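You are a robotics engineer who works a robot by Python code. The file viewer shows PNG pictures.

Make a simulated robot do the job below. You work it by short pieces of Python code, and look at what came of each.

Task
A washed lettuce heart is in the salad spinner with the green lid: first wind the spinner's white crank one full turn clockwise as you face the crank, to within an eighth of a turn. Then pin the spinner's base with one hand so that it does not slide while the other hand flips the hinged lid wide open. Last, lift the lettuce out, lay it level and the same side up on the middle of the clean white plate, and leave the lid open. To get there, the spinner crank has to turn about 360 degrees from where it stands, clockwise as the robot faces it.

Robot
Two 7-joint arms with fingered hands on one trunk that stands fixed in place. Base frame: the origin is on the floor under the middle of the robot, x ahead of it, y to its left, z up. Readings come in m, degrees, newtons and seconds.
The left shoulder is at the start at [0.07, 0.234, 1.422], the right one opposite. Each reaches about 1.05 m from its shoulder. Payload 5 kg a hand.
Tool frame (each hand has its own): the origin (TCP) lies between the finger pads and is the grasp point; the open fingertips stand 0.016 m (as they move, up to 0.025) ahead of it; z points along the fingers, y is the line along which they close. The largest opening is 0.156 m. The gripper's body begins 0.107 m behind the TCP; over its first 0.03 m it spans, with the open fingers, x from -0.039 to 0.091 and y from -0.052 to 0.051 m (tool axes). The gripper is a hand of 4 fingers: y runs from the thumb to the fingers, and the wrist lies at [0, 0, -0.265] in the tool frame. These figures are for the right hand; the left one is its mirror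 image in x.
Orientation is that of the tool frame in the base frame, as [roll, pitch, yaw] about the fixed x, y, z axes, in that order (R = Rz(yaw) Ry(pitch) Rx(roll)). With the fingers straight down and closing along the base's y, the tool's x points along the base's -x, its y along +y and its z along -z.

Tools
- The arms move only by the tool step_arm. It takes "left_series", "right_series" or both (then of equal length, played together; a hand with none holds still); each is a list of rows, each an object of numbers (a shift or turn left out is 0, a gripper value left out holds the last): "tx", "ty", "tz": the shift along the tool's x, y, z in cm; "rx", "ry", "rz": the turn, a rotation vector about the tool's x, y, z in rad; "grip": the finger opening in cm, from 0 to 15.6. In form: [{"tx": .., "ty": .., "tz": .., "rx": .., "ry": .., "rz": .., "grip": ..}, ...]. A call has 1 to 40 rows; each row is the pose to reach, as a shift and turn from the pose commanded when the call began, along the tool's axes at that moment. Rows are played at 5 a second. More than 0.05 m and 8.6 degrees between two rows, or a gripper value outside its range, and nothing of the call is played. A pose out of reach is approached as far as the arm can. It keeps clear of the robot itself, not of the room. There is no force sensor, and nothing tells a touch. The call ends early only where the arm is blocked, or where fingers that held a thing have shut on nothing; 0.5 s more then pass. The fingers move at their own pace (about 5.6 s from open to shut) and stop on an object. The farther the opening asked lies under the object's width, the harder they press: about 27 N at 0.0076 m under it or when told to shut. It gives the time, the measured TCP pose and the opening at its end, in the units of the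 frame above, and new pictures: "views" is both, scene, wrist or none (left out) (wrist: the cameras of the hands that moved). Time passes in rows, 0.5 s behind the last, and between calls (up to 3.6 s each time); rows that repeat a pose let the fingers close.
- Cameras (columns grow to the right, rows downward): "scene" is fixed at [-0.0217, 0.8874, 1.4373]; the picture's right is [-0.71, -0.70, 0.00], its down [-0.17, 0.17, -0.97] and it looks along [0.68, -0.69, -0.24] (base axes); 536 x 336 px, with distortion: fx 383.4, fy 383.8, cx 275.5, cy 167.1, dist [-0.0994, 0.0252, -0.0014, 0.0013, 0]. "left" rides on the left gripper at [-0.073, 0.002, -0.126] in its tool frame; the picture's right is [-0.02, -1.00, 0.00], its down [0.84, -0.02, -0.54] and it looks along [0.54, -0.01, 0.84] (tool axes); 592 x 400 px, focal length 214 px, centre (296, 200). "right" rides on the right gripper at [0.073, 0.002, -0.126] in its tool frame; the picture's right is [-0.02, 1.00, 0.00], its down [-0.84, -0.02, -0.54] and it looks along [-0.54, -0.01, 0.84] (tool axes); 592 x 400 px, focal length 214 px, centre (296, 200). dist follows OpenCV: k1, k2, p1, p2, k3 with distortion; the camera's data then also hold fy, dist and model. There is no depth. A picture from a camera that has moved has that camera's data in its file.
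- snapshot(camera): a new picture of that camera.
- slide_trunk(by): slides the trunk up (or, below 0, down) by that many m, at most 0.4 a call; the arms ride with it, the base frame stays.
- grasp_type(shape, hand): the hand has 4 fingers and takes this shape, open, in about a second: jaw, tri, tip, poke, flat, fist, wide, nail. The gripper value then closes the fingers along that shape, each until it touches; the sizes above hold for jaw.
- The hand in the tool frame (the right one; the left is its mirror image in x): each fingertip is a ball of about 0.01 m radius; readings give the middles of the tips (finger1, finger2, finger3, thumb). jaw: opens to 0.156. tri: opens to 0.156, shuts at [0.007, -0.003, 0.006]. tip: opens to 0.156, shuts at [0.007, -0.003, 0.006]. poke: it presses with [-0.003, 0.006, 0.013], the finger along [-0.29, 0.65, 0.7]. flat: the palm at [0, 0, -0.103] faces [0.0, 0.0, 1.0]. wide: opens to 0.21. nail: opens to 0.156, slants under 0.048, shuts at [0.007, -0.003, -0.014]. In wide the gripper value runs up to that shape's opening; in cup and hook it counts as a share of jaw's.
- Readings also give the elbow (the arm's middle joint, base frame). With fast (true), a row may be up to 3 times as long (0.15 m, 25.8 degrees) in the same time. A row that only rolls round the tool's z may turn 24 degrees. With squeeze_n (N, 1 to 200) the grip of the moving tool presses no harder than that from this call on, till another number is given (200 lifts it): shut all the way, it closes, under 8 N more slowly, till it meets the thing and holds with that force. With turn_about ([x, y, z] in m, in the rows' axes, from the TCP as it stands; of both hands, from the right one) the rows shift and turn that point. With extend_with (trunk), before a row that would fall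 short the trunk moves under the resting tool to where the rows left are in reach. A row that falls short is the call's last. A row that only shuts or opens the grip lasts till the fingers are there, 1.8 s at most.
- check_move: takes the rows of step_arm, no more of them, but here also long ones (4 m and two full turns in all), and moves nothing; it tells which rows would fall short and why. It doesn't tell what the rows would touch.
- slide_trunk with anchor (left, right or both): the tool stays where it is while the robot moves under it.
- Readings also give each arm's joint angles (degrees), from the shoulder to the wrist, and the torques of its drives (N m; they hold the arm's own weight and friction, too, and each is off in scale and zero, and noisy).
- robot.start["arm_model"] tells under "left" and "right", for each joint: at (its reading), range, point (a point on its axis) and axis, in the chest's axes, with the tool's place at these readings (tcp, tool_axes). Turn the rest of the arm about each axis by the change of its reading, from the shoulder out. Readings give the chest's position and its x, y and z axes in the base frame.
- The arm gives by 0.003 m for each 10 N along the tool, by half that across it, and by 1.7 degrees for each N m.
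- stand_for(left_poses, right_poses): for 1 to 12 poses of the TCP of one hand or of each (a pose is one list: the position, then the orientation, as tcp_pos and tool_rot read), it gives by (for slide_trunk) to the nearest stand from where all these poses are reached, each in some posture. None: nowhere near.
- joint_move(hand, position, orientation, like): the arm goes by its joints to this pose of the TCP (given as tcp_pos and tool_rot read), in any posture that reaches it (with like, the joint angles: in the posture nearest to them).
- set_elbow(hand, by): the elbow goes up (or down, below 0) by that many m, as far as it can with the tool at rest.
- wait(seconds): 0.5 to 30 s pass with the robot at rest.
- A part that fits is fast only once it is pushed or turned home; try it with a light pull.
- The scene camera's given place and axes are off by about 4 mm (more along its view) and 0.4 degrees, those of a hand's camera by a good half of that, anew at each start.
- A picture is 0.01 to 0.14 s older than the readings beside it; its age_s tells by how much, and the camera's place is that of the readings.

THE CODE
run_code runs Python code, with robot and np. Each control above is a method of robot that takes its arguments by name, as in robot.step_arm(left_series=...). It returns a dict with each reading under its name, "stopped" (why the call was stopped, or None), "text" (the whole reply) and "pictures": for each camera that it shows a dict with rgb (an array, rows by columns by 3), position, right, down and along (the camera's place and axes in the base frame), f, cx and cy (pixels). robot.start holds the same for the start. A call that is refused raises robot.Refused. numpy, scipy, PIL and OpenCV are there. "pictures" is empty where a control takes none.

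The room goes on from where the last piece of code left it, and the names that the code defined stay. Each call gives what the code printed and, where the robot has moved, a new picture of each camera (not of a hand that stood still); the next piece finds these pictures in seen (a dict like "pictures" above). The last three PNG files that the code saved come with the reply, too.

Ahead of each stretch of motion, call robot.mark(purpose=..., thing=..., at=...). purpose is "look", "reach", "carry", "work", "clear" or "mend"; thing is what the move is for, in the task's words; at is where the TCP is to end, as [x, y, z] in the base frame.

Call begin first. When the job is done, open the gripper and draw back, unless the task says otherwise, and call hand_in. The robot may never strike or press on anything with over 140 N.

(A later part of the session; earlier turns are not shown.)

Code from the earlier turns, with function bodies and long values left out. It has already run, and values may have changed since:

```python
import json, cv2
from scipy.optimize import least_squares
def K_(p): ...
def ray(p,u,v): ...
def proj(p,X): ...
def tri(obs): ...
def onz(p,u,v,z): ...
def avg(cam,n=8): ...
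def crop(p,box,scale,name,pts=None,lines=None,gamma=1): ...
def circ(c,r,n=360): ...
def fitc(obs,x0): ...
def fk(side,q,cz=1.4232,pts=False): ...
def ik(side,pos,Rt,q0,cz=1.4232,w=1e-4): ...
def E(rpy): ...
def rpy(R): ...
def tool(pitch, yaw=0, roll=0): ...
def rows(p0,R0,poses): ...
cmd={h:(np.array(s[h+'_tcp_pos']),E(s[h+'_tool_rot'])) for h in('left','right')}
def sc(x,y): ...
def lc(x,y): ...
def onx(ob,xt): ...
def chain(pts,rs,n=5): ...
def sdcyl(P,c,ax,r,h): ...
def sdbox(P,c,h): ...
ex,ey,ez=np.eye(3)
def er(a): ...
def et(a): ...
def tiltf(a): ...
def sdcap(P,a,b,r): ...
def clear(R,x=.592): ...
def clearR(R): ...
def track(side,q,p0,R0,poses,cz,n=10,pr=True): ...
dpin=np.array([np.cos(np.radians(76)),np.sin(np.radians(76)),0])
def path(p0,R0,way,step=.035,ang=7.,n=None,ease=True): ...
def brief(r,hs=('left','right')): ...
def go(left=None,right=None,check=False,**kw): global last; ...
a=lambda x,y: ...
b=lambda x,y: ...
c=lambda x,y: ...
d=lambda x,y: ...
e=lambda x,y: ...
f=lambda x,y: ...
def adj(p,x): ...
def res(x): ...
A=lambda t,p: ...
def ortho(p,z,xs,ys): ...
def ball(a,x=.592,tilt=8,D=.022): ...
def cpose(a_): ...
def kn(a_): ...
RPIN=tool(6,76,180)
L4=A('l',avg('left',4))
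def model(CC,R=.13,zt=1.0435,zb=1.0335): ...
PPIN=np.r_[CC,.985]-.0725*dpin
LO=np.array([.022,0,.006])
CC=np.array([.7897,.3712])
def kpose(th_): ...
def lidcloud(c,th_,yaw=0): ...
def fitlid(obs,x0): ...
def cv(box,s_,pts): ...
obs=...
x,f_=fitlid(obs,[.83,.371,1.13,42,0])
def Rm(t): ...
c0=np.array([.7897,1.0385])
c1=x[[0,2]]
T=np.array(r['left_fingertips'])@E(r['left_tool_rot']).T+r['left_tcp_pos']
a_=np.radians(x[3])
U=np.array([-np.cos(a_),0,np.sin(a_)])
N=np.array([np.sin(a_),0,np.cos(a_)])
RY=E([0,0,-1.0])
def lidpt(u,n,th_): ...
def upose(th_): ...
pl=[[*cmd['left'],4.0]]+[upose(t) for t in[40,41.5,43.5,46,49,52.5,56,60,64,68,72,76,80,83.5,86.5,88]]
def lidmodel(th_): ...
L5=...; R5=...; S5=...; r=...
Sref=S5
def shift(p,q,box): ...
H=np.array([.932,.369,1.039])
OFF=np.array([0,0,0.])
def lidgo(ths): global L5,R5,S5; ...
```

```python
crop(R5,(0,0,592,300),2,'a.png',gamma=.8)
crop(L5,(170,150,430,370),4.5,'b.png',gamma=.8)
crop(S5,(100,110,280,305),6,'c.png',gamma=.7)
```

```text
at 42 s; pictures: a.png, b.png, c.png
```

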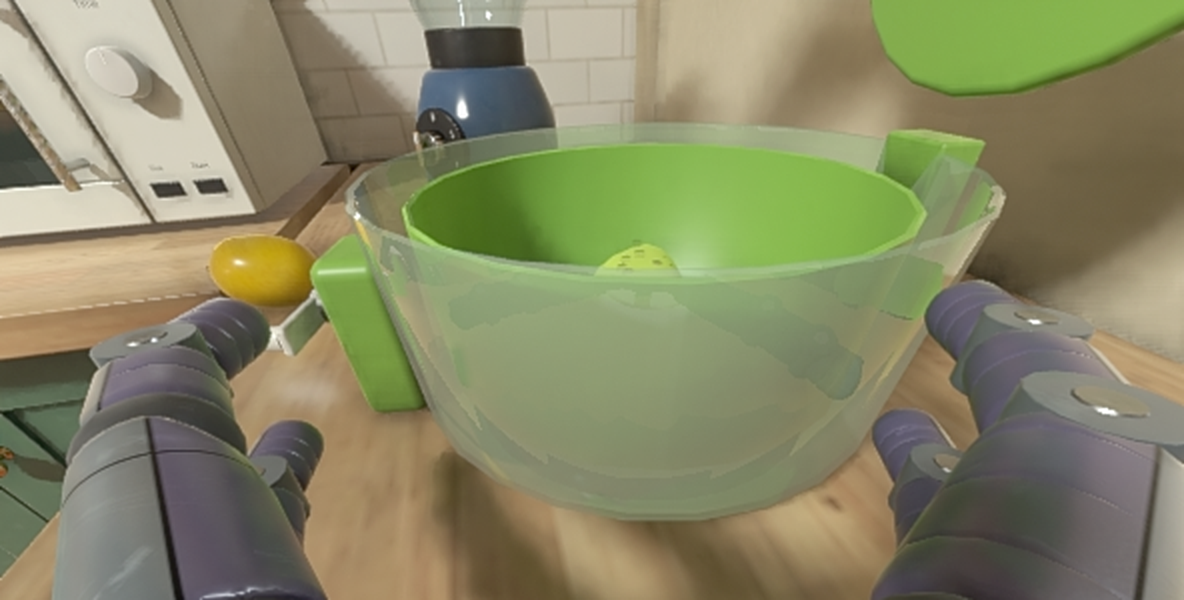

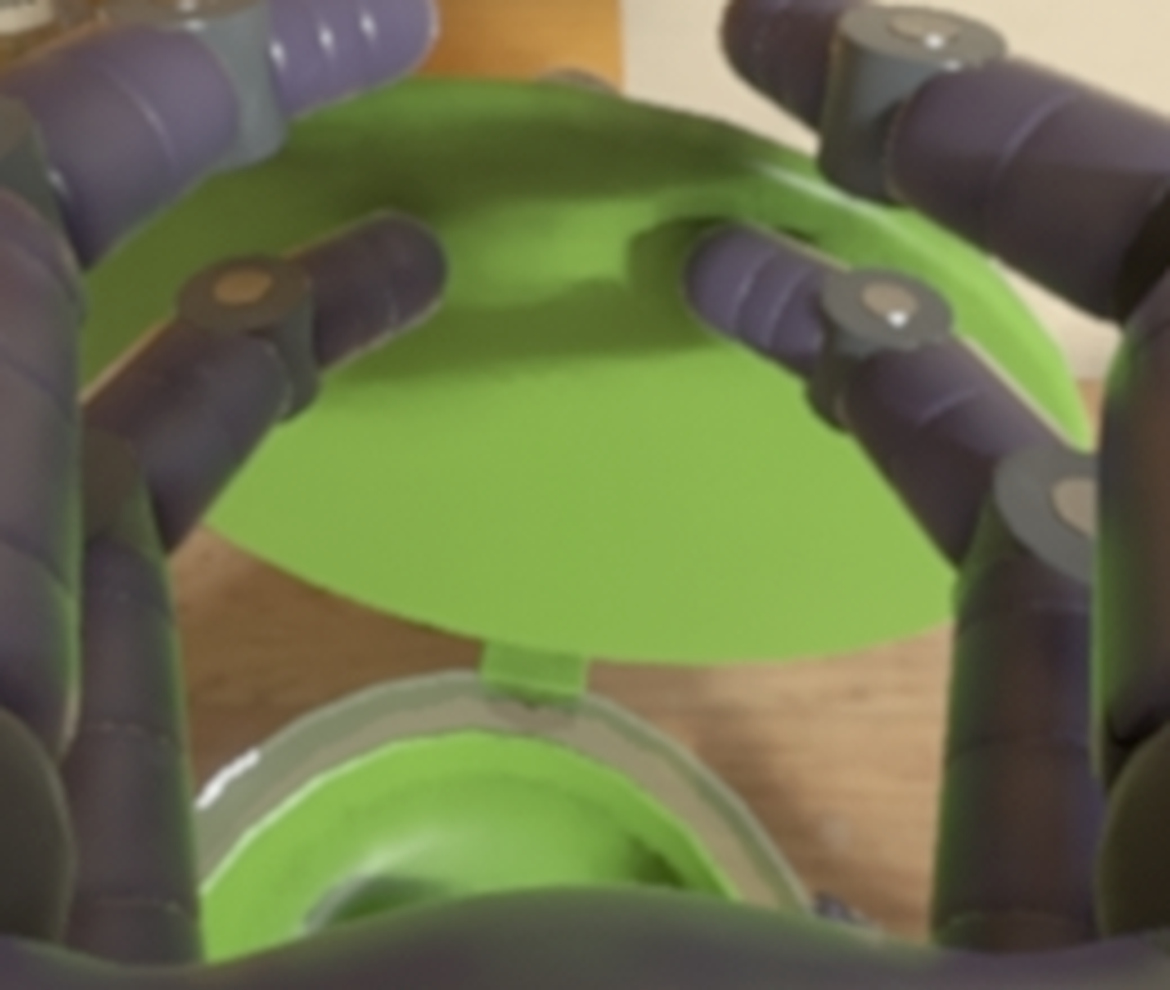

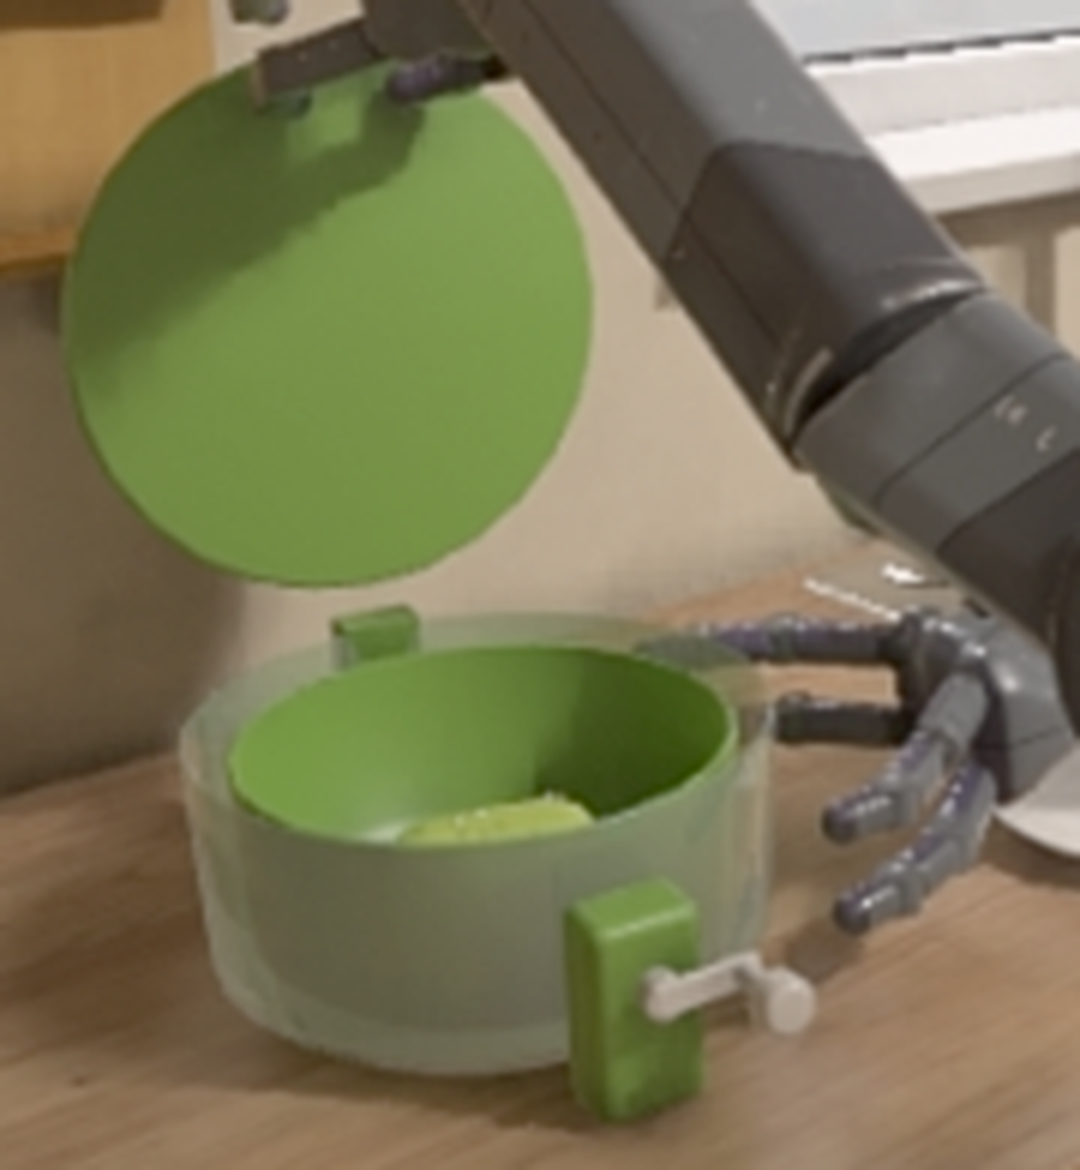

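```python
rp=lambda x,y:(R5,*cv((0,0),2,[(x,y)])[0]);sp=lambda x,y:(S5,*cv((100,110),6,[(x,y)])[0]);lp=lambda x,y:(L5,*cv((170,150),4.5,[(x,y)])[0])
for n_,o in dict(btfr=[rp(316,272),sp(688,905)],btfl=[rp(347,239),sp(600,930)],bbfr=[rp(376,411),sp(700,1092)],armend=[rp(283,342),sp(752,970)],hbR=[rp(940,143),sp(412,614),lp(580,690)],hbL=[rp(890,134),sp(345,630),lp(484,674)],hbRR=[rp(983,141),sp(402,606)]).items():print(n_,tri(o))
obs=[(R5,cv((0,0),2,[(873,3),(885,55),(912,83),(950,94),(1010,93),(1090,68),(1180,22)])),
(L5,cv((170,150),4.5,[(210,528),(350,600),(480,640),(600,658),(750,663),(940,627),(450,77),(630,100),(790,148),(1000,265),(1085,420)])),
(S5,cv((100,110),6,[(230,72),(130,145),(75,250),(63,340),(95,460),(190,555),(320,586),(460,543),(560,430),(594,300),(570,190),(500,105)]))]
x,f_=fitlid(obs,[.97,.38,1.18,92,-10]);print(x,f_)
print('crank knob',onz(*sp(785,998),.9705),'hub',onz(*sp(662,1000),.971))
rim=[rp(348,207),rp(420,247),rp(540,271),rp(680,280),rp(820,270),rp(940,238),rp(1005,198),rp(700,123),rp(540,128),rp(420,150),sp(180,750),sp(250,815),sp(420,850),sp(600,823),sp(770,700),sp(520,612),lp(200,795),lp(330,705),lp(460,672),lp(640,718),lp(740,802),lp(810,905)]
print(fitc(rim,[.82,.41,1.03,.13]))
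```

```text
btfr (array([0.668 , 0.3995, 0.9963]), [array([ 1.4, -1.9]), array([0.7, 0.6])])
btfl (array([0.6741, 0.4384, 0.9975]), [array([ 0.7, -1.2]), array([0.5, 0.4])])
bbfr (array([0.666 , 0.4   , 0.9125]), [array([ 0.9, -1. ]), array([0.5, 0.3])])
armend (array([0.6469, 0.3851, 0.9707]), [array([ 1.3, -1.3]), array([0.6, 0.3])])
hbR (array([0.9459, 0.3604, 1.0351]), [array([ 1.6, -1.5]), array([0.4, 0.4]), array([-0.7, -0.2])])
hbL (array([0.9512, 0.3953, 1.0343]), [array([ 0.7, -1.4]), array([0.1, 0.5]), array([ 0. , -0.2])])
hbRR (array([0.9642, 0.357 , 1.0344]), [array([ 0.3, -0.4]), array([0. , 0.1])])
[ 0.9711  0.3735  1.1797 95.3512 -8.9584] [ 1.4 -0.9 -1.6 -0.3 -1.3 -0.5  1.9 -0.2 -0.3 -0.2  0.5  0.6  0.2 -0.
  0.6  0.5 -2.  -0.3 -0.6 -0.7 -0.3 -0.3 -0.3  0.3  1.2  1.5  1.3 -0.3
 -1.2 -1.1]
crank knob [0.6227 0.3894 0.9705] hub [0.6544 0.4258 0.971 ]
(array([0.8233, 0.3955, 1.0302, 0.1297]), array([-0.0009,  0.0005,  0.0026,  0.004 ,  0.0026, -0.0018, -0.0004,
       -0.0026,  0.0041, -0.0011,  0.0017, -0.0035,  0.0021, -0.0026,
       -0.0039,  0.0032,  0.0015,  0.0003, -0.0004, -0.0015, -0.0019,
       -0.0021]))
at 42 s; pictures: none, as the robot has not moved
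```

```python
Sslid=S5
C2=np.array([.8233,.3955])
def rad(a_): return np.array([np.cos(np.radians(a_)),np.sin(np.radians(a_)),0])
PM=np.r_[C2,1.012]+.117*rad(130);RM=tool(88,40)
robot.mark(purpose='mend',thing="spinner's base",at=list(PM))
n=18
pl=path(*cmd['left'],[(cmd['left'][0]+[-.04,0,0],tool(22)),([.79,.45,1.2],tool(68,25)),(PM+[0,0,.075],RM)],n=n)
for p in pl[3:]:p.append(6.0)
pr=path(*cmd['right'],[(PPIN-.08*dpin+[0,0,.015],RPIN),([.62,-.14,1.13],tool(14,66,180))],n=n)
if go(pl,pr,check=True):
    r=go(pl,pr,views='none')
    R6=A('r',avg('right',4));L6=A('l',avg('left',4));S6=A('s',avg('scene',4))
    print('lid',shift(Sslid,S6,(104,150,135,205)),'bowl',shift(Sslid,S6,(125,222,165,290)))
    m=[circ([*C2,1.031],.129)]
    crop(R6,(180,0,480,300),3.5,'a.png',lines=m);crop(L6,(100,0,592,330),2.4,'b.png',lines=m)
```

```text
every row is in reach
left fingertips at the last pose, as now bent (base frame): [[0.746, 0.522, 1.08], [0.713, 0.493, 1.08], [0.75, 0.45, 1.08], [0.785, 0.477, 1.081]]
right fingertips at the last pose, as now bent (base frame): [[0.718, -0.185, 1.153], [0.713, -0.194, 1.11], [0.518, -0.106, 1.11], [0.522, -0.098, 1.153]]
t 46.1 stopped None chest [0.0003, -0.0004, 1.2917]
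left [0.7502, 0.4853, 1.0874] err mm [2.1 0.2 0.4] rot err [-0.1 -0.1 -0. ] w 0.0595
  q [71.5, 43.3, -35.1, 48.4, -130.8, 107.6, -58.9] tau [29.19, 3.97, 8.42, 9.48, 1.12, -0.15, -0.05] elbow [0.334, 0.4592, 1.2326]
  tips [[-0.0225, 0.0402, 0.0066], [0.022, 0.0386, 0.006], [0.0221, -0.0396, 0.0076], [-0.0214, -0.0401, 0.0063]]
right [0.6206, -0.1387, 1.13] err mm [0.6 1.3 0. ] rot err [ 0.1 -0.1  0. ] w 0.1942
  q [55.1, 82.3, -58.8, 120.5, 148.5, -31.5, 22.1] tau [11.16, 8.04, 16.31, 1.98, 0.22, 0.54, 0.01] elbow [0.1425, -0.5772, 1.2629]
  tips [[0.0228, 0.1065, -0.0061], [-0.0221, 0.1064, -0.007], [-0.0216, -0.1073, -0.0058], [0.0224, -0.1061, -0.0073]]
lid [2.92 5.78] bowl [-0.9   1.45]
at 46 s; pictures: scene, right, left, a.png, b.png
```

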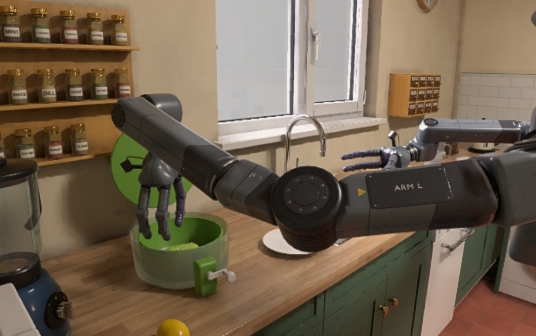

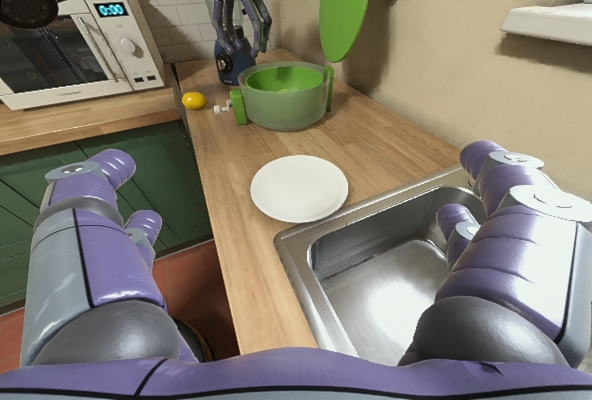

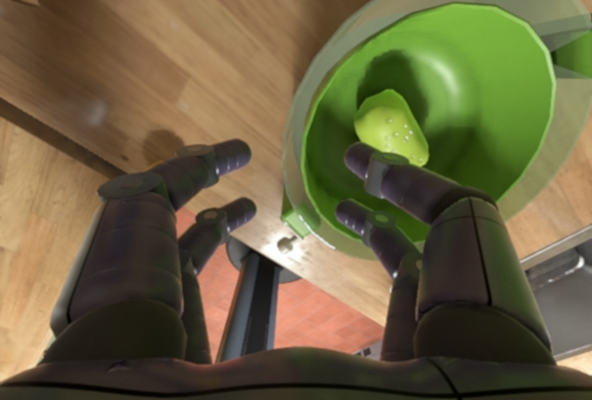

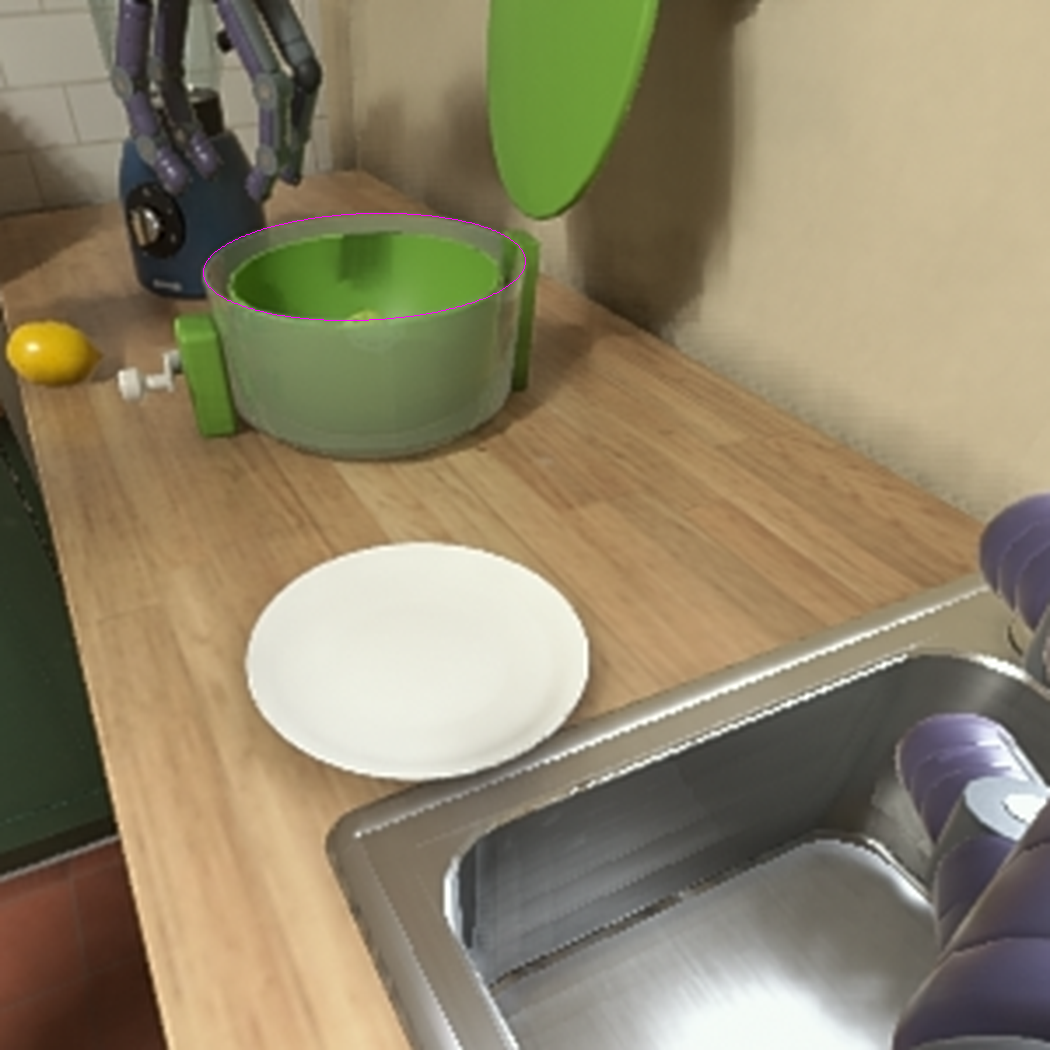

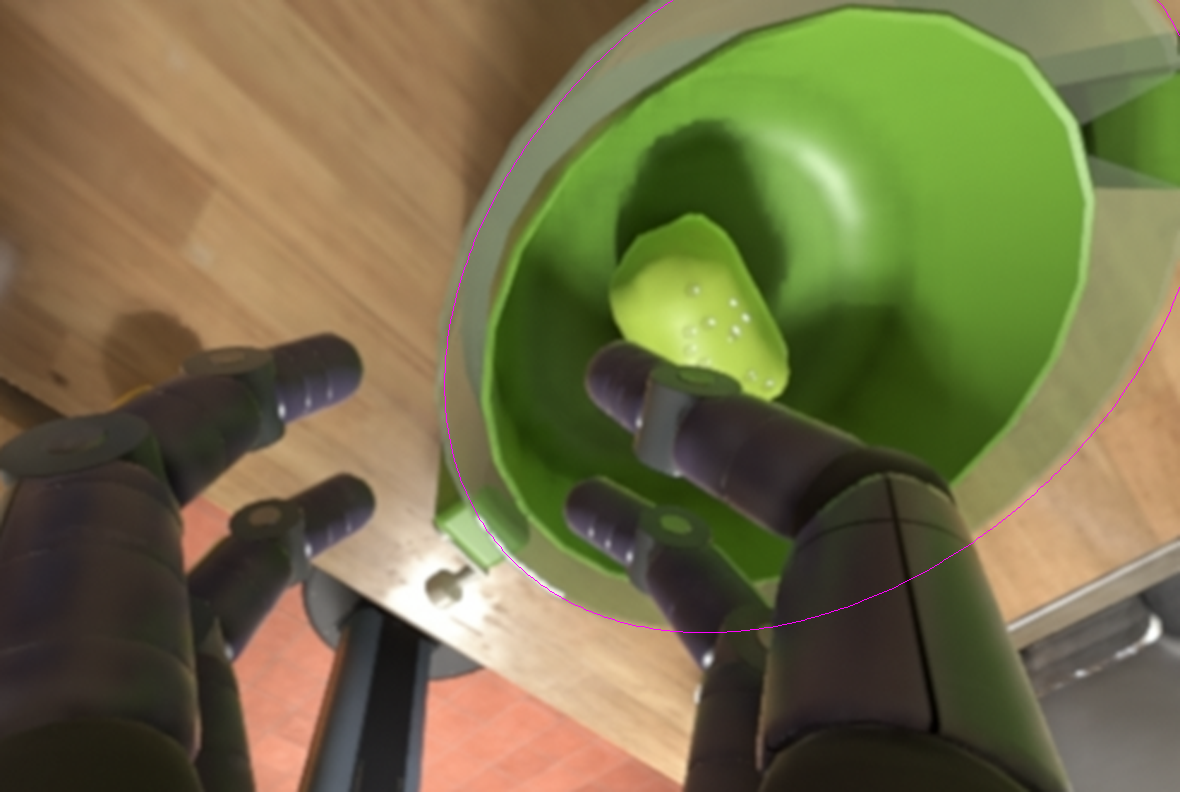

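```python
l6=lambda x,y:(L6,*cv((100,0),2.4,[(x,y)])[0]);r6=lambda x,y:(R6,*cv((180,0),3.5,[(x,y)])[0])
bask=[l6(482,400),l6(512,252),l6(620,120),l6(740,40),l6(850,6),l6(950,12),l6(1030,55),l6(1080,122),l6(1093,200),l6(1087,282),l6(1030,402),l6(500,480),l6(560,550),r6(230,287),r6(370,233),r6(503,278),rp(403,210),rp(650,143),rp(926,210),sp(230,765),sp(510,645),sp(735,725)]
print(fitc(bask,[.823,.396,1.02,.11]))
rim2=[l6(438,370),l6(463,235),l6(515,140),l6(590,50),l6(650,2),l6(560,598),r6(203,277),r6(370,213),r6(370,322),r6(526,265),sp(180,750),sp(420,850),sp(770,700),sp(520,612)]
print(fitc(rim2,[.823,.396,1.03,.13]))
crop(Sslid,(100,110,280,305),5,'a.png',gamma=.7);crop(S6,(100,110,280,305),5,'b.png',gamma=.7)
P=lidcloud(x[:3],x[3],x[4]);crop(R6,(290,0,400,120),8,'c.png',lines=[P[360:540]])
```

```text
(array([0.8226, 0.3969, 1.0202, 0.1118]), array([ 0.0016,  0.0018, -0.0008, -0.0004,  0.0005,  0.0005,  0.0001,
       -0.0001, -0.0016, -0.0011, -0.002 ,  0.0023,  0.001 , -0.0023,
       -0.0028,  0.0018, -0.0014,  0.0009,  0.0012, -0.0013,  0.0032,
       -0.0013]))
(array([0.8243, 0.3972, 1.0303, 0.1308]), array([ 0.0001,  0.0011,  0.0003, -0.0001, -0.001 ,  0.0003, -0.0004,
        0.0005,  0.0019, -0.001 , -0.0014,  0.0009, -0.003 ,  0.0019]))
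at 46 s; pictures: a.png, b.png, c.png
```

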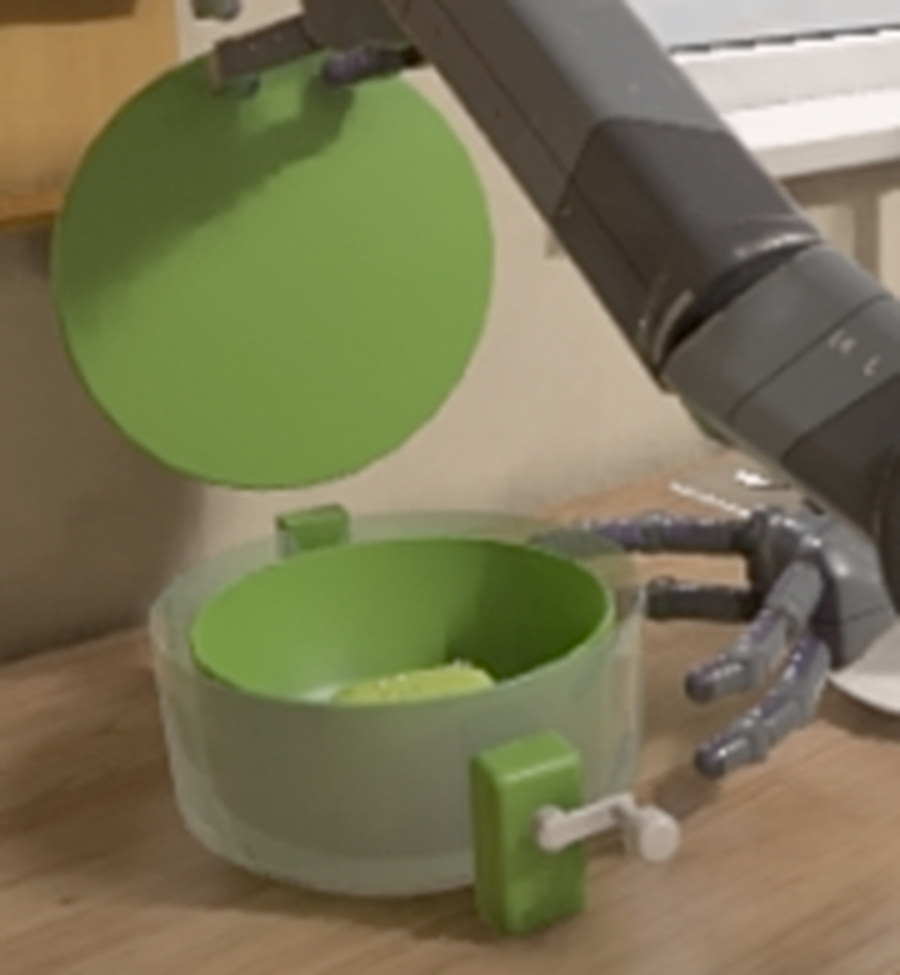

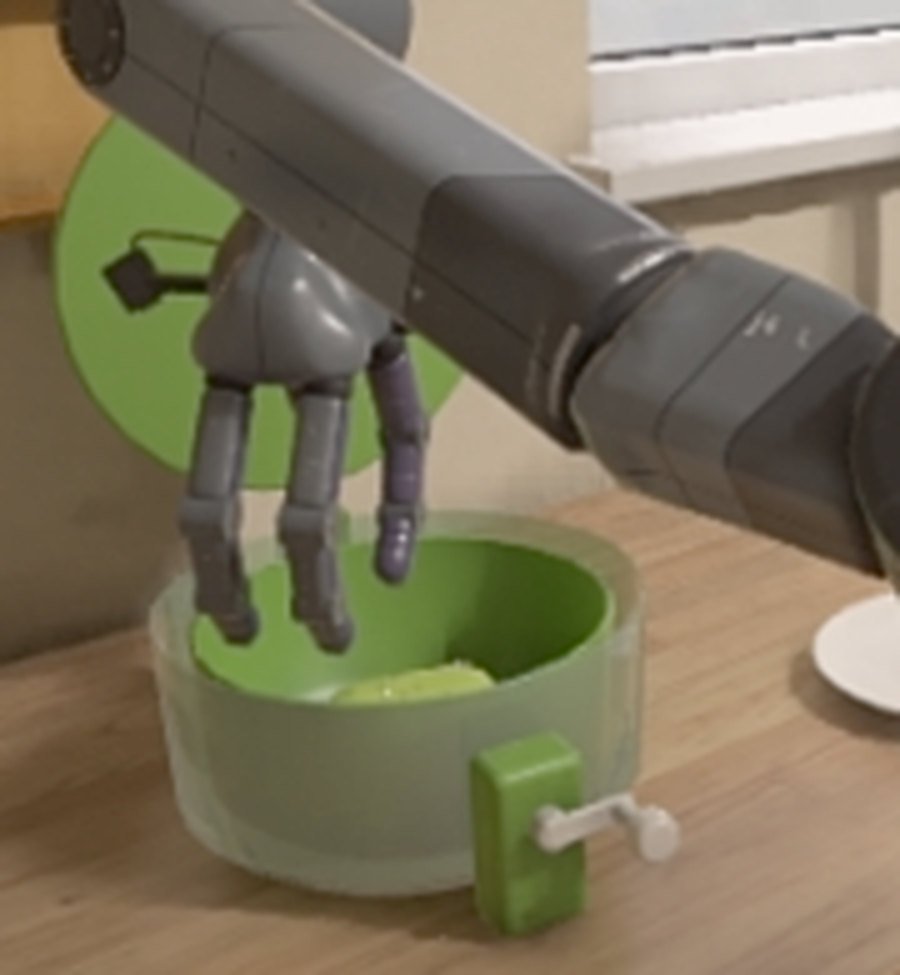

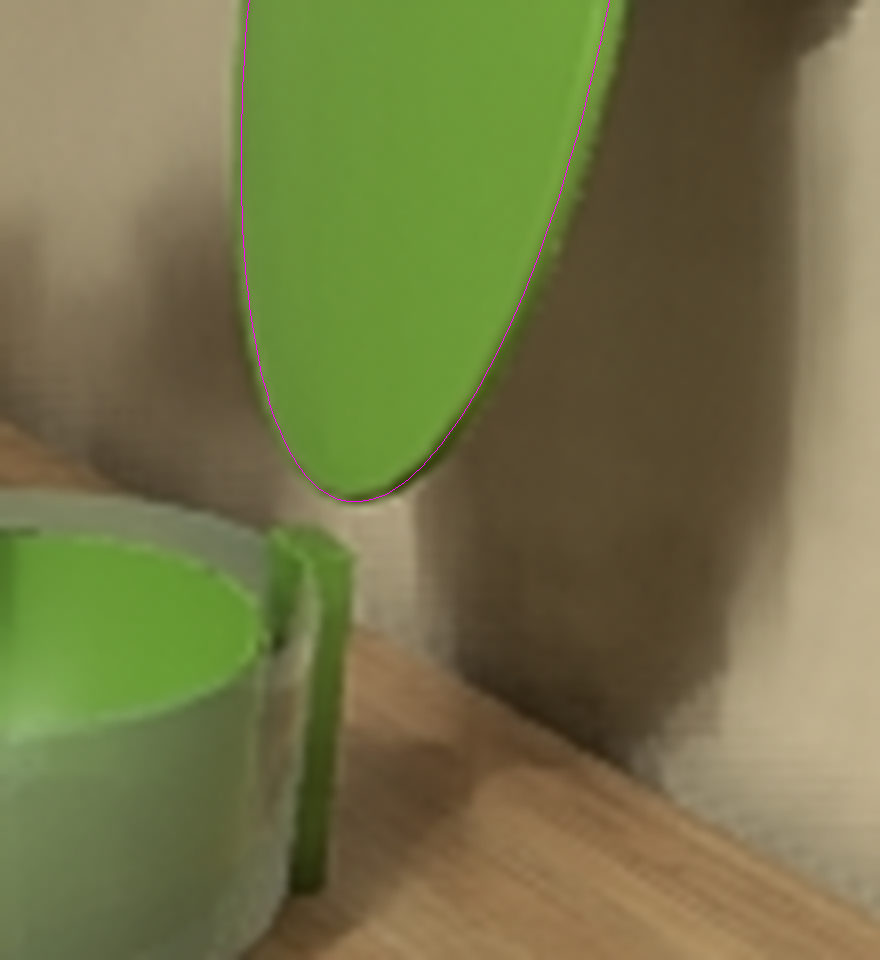

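```python
C2=np.array([.8238,.397]);OFF=np.array([-.0015,0,0])
PM=np.r_[C2,1.012]+.114*rad(130)+OFF
robot.mark(purpose='mend',thing="spinner's base",at=list(PM))
pl=path(*cmd['left'],[(PM,RM)],n=6)
for p in pl:p.append(4.8)
pl+=[[PM,RM,1.2]]*2
if go(pl,check=True):
    r=go(pl,squeeze_n=20,views='none')
    T=np.array(r['left_fingertips'])@E(r['left_tool_rot']).T+r['left_tcp_pos'];print(T,np.linalg.norm(T[:,:2]-C2,axis=1))
    if .014<r['left_gripper_width']<.04:
        C0=np.array([.7897,.3705]);pl=[]
        for t in [.04,.13,.26,.41,.57,.73,.87,.96,1]:
            pl.append([np.r_[C2+(C0-C2)*t*1.02,1.012]+.114*rad(130+8.5*t)+OFF,tool(88,40+8.5*t)])
        robot.mark(purpose='mend',thing="spinner's base",at=list(pl[-1][0]))
        if go(pl,check=True): r=go(pl,views='none')
    R7=A('r',avg('right',4));L7=A('l',avg('left',4));S7=A('s',avg('scene',4))
    m=[circ([.7897,.3705,1.031],.13)]
    crop(R7,(180,0,400,170),5,'a.png',lines=m,pts=[kn(0)]);crop(L7,(200,0,592,330),3,'b.png',gamma=.8);crop(S7,(100,110,280,305),5,'c.png',gamma=.7,lines=m,pts=[kn(0)])
```

```text
every row is in reach
left fingertips at the last pose, as now bent (base frame): [[0.741, 0.529, 1.005], [0.708, 0.5, 1.005], [0.758, 0.441, 1.004], [0.792, 0.468, 1.006]]
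t 49.6 stopped None chest [0.0004, 0.0004, 1.2908]
left [0.7506, 0.4839, 1.0097] err mm [ 1.6 -0.4 -2.3] rot err [-0.2 -0.2 -0.1] w 0.0224
  q [64.8, 43.9, -35.8, 49.2, -128.8, 101.0, -58.2] tau [30.3, 8.94, 9.83, 8.46, 0.99, 0.57, 0.09] elbow [0.3225, 0.4649, 1.1977]
  tips [[-0.0217, 0.0163, 0.0043], [0.0223, 0.0182, 0.0054], [0.0219, -0.0177, 0.0043], [-0.0224, -0.0174, 0.0054]]
[[0.7569 0.5104 1.0061]
 [0.722  0.4837 1.0034]
 [0.7453 0.4564 1.0047]
 [0.7791 0.485  1.0052]] [0.1317 0.1337 0.0984 0.0987]
every row is in reach
left fingertips at the last pose, as now bent (base frame): [[0.705, 0.473, 1.008], [0.675, 0.441, 1.006], [0.702, 0.417, 1.006], [0.731, 0.45, 1.007]]
t 51.7 stopped None chest [0.0014, 0.0013, 1.2921]
left [0.7029, 0.4461, 1.0105] err mm [ 0.8  0.6 -1.5] rot err [-0.  -0.4  0.4] w 0.021
  q [54.8, 49.1, -31.4, 66.9, -125.3, 105.0, -40.5] tau [28.19, 9.08, 12.22, 8.89, 1.9, 0.46, -0.28] elbow [0.2813, 0.4878, 1.1762]
  tips [[-0.0222, 0.0167, 0.005], [0.0223, 0.0182, 0.0054], [0.0212, -0.0188, 0.0053], [-0.0214, -0.0165, 0.0049]]
at 52 s; pictures: scene, left, a.png, b.png, c.png
```

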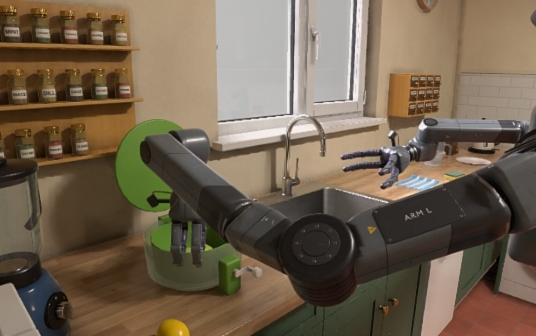

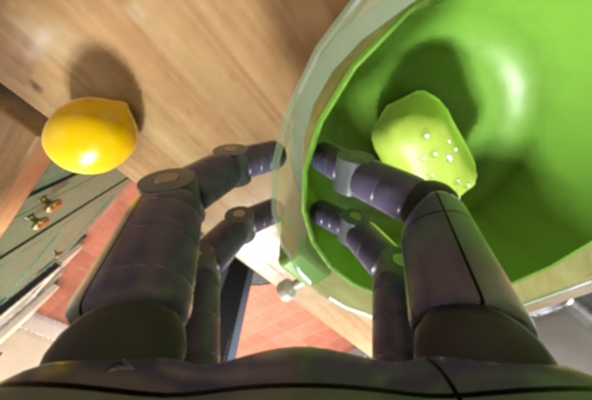

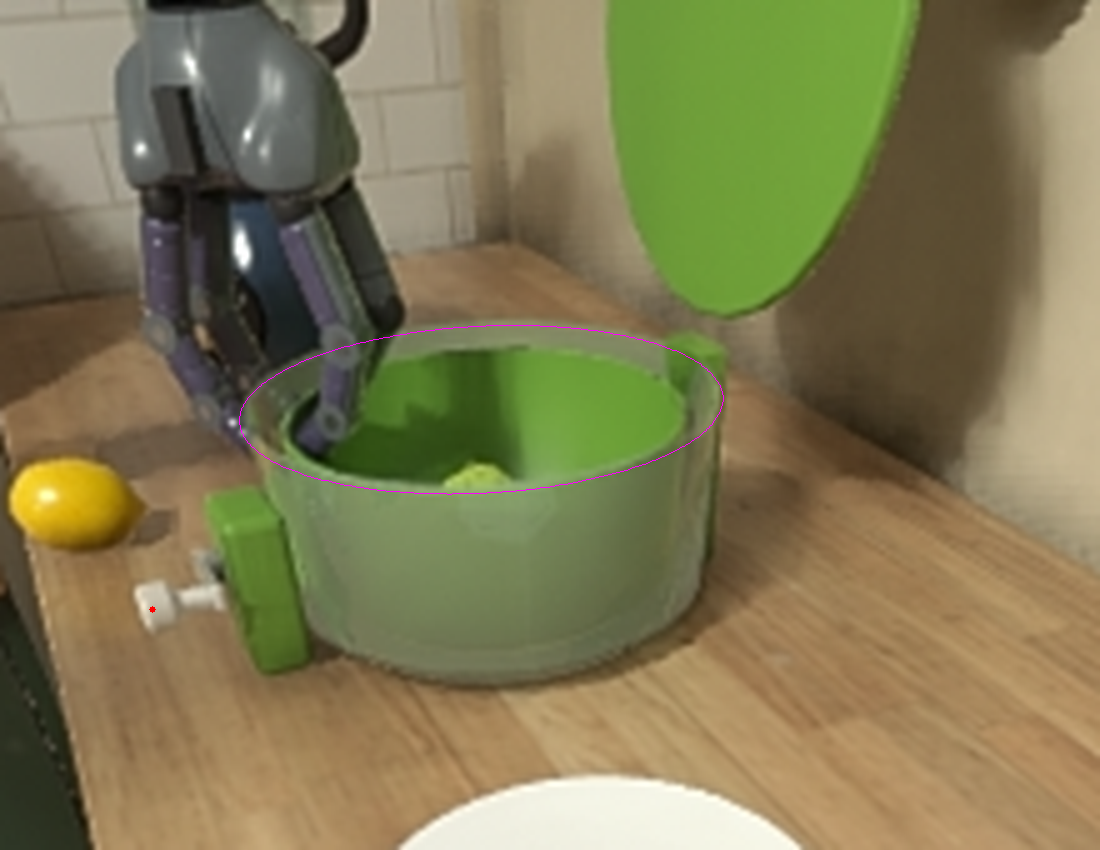

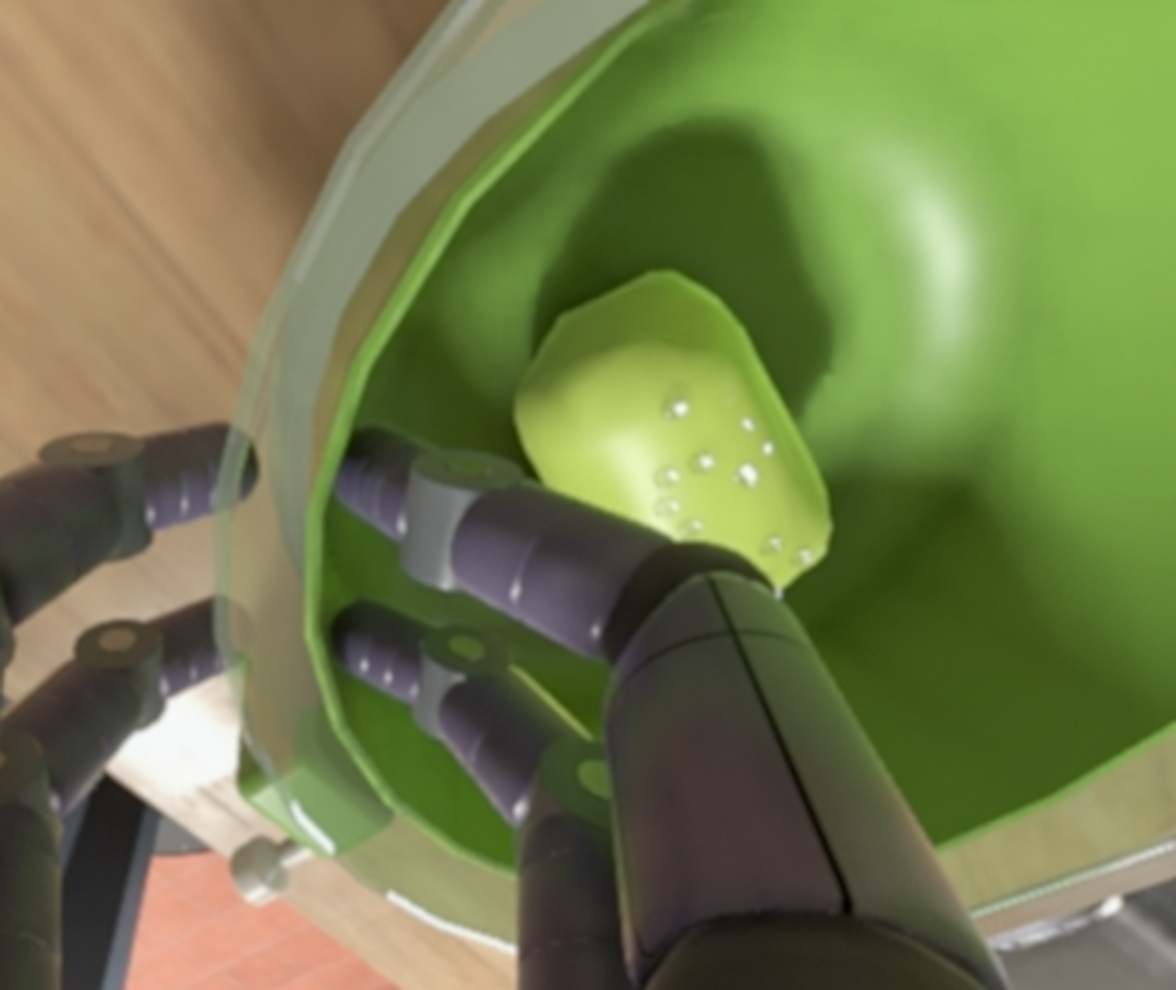

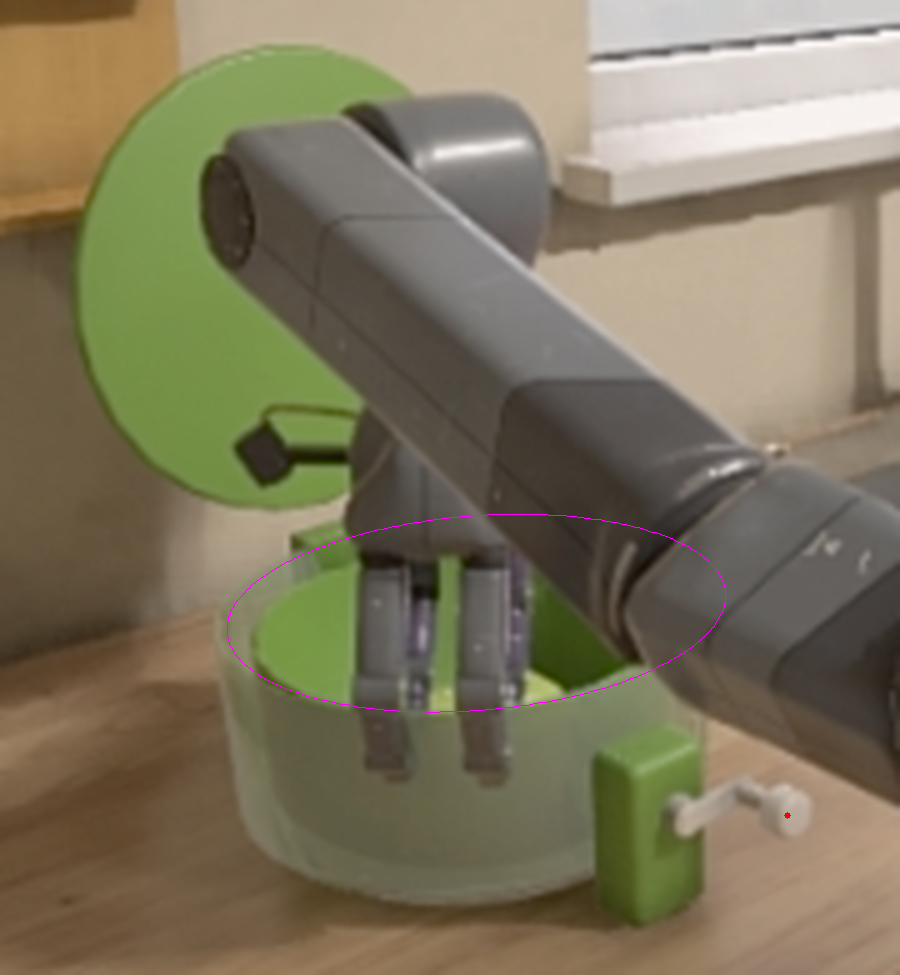

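```python
C3=np.array([.7912,.374])
def moved(p,Ca,Cb,yaw):
    q=dict(p);Rz=E([0,0,yaw]);q['position']=np.r_[Cb,0]+Rz@(p['position']-np.r_[Ca,0])
    for k in('right','down','along'):q[k]=Rz@p[k]
    return q
L6m=moved(L6,C2,C3,9.3)
l6m=lambda x,y:(L6m,*cv((100,0),2.4,[(x,y)])[0]);l7=lambda x,y:(L7,*cv((200,0),3,[(x,y)])[0])
for o in[[l6m(693,289),l7(678,406)],[l6m(735,331),l7(747,474)],[l6m(769,383),l7(804,556)],[l6m(690,330),l7(668,476)],[l6m(697,213),l7(665,270)]]:print(tri(o))
for q in[(517,400),(555,320),(665,270),(740,325),(828,500),(828,555),(780,592),(545,490)]:print(onz(*l7(*q),.968))
crop(L6,(335,70,455,190),8,'a.png')
```

```text
(array([0.7929, 0.4071, 0.9763]), [array([ 0.4, -0.7]), array([-0.6,  1. ])])
(array([0.7999, 0.3776, 0.9756]), [array([ 0.6, -0.9]), array([-0.9,  1.2])])
(array([0.8017, 0.3462, 0.9793]), [array([ 1.1, -1.4]), array([-1.6,  1.8])])
(array([0.7835, 0.3917, 0.977 ]), [array([ 0.4, -0.6]), array([-0.6,  0.8])])
(array([0.8214, 0.4184, 0.9253]), [array([ 0.2, -0.7]), array([-0.3,  1. ])])
[0.7644 0.431  0.968 ]
[0.7811 0.4421 0.968 ]
[0.8064 0.4354 0.968 ]
[0.8157 0.412  0.968 ]
[0.8184 0.3501 0.968 ]
[0.8131 0.3319 0.968 ]
[0.7978 0.3281 0.968 ]
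[0.7581 0.4041 0.968 ]
at 52 s; pictures: a.png
```

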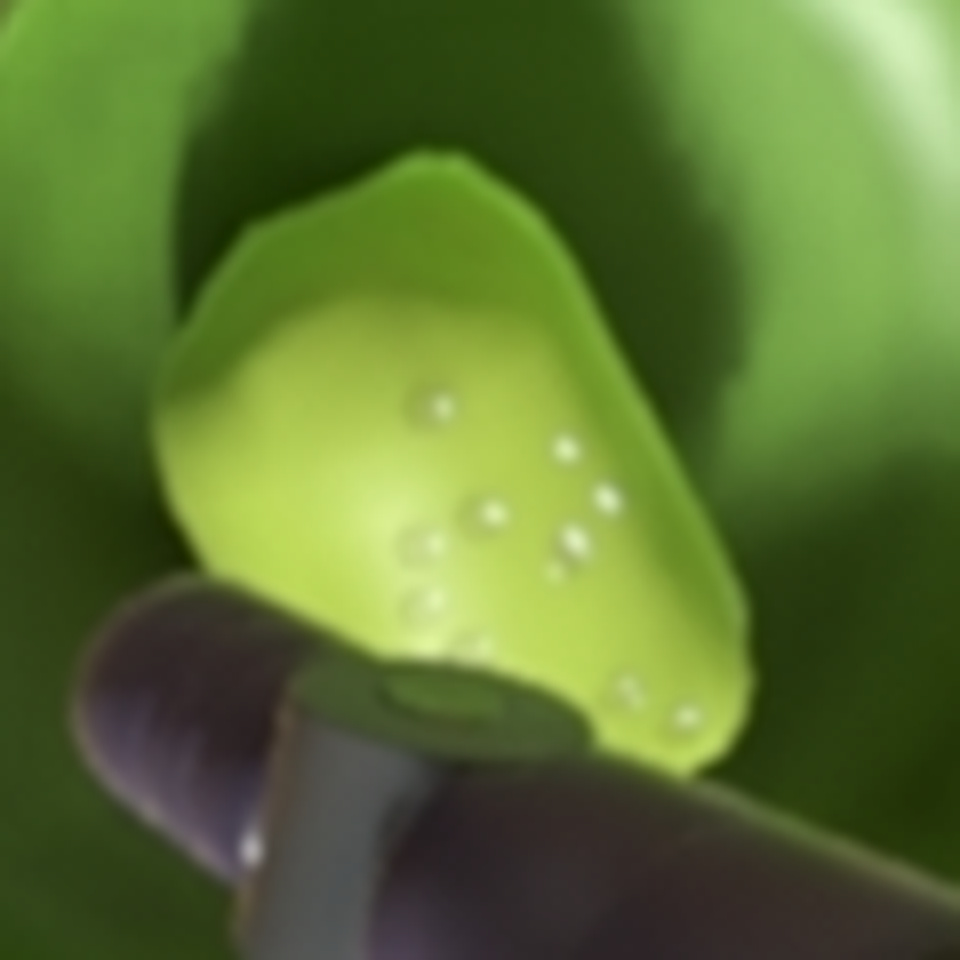

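```python
p0,R0=cmd['left'];RG=tool(90,93)
go([[p0+[0,0,.05],R0],[[.79,.376,1.055],RG],[[.79,.376,.96],RG],[[.79,.376,1.09],RG],[[.745,.19,1.085],RG],[[.713,.062,1.0],RG],[[.713,.062,.945],RG]],check=True)
robot.mark(purpose='reach',thing='lettuce heart',at=[.79,.376,.962])
pl=[[p0,R0,5.6]]+path(p0,R0,[(p0+[0,0,.045],R0),([.74,.415,1.068],tool(89,68)),([.789,.376,1.05],RG)],step=.02,ang=6)
for p in pl[3:]:p.append(9.0)
if go(pl,check=True):
    r=go(pl,views='none')
    R8=A('r',avg('right',4));L8=A('l',avg('left',5));S8=A('s',avg('scene',4))
    crop(L8,(140,50,460,330),3.6,'b.png',lines=[circ([*C3,1.031],.13),circ([*C3,1.02],.111)]);crop(L8,(245,150,345,260),9,'a.png');crop(S8,(140,200,270,300),8,'c.png',gamma=.7)
```

```text
every row is in reach
left fingertips at the last pose, as now bent (base frame): [[0.696, 0.083, 0.939], [0.697, 0.039, 0.939], [0.734, 0.041, 0.939], [0.729, 0.085, 0.939]]
every row is in reach
left fingertips at the last pose, as now bent (base frame): [[0.771, 0.397, 1.044], [0.773, 0.353, 1.044], [0.81, 0.355, 1.044], [0.805, 0.399, 1.044]]
t 56.3 stopped None chest [-0.0007, 0.0005, 1.2915]
left [0.7891, 0.3776, 1.0489] err mm [ 0.1  1.6 -1.1] rot err [ 0.  -0.3 -0.1] w 0.0903
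  q [72.3, 31.6, -36.1, 42.5, -134.3, 105.1, 0.2] tau [32.98, 2.23, 7.22, 9.4, 1.14, -0.06, -0.14] elbow [0.3729, 0.401, 1.2231]
  tips [[-0.0221, 0.0548, 0.0057], [0.0218, 0.0532, 0.0075], [0.022, -0.0546, 0.0055], [-0.0219, -0.0552, 0.0057]]
at 56 s; pictures: scene, left, b.png, a.png, c.png
```

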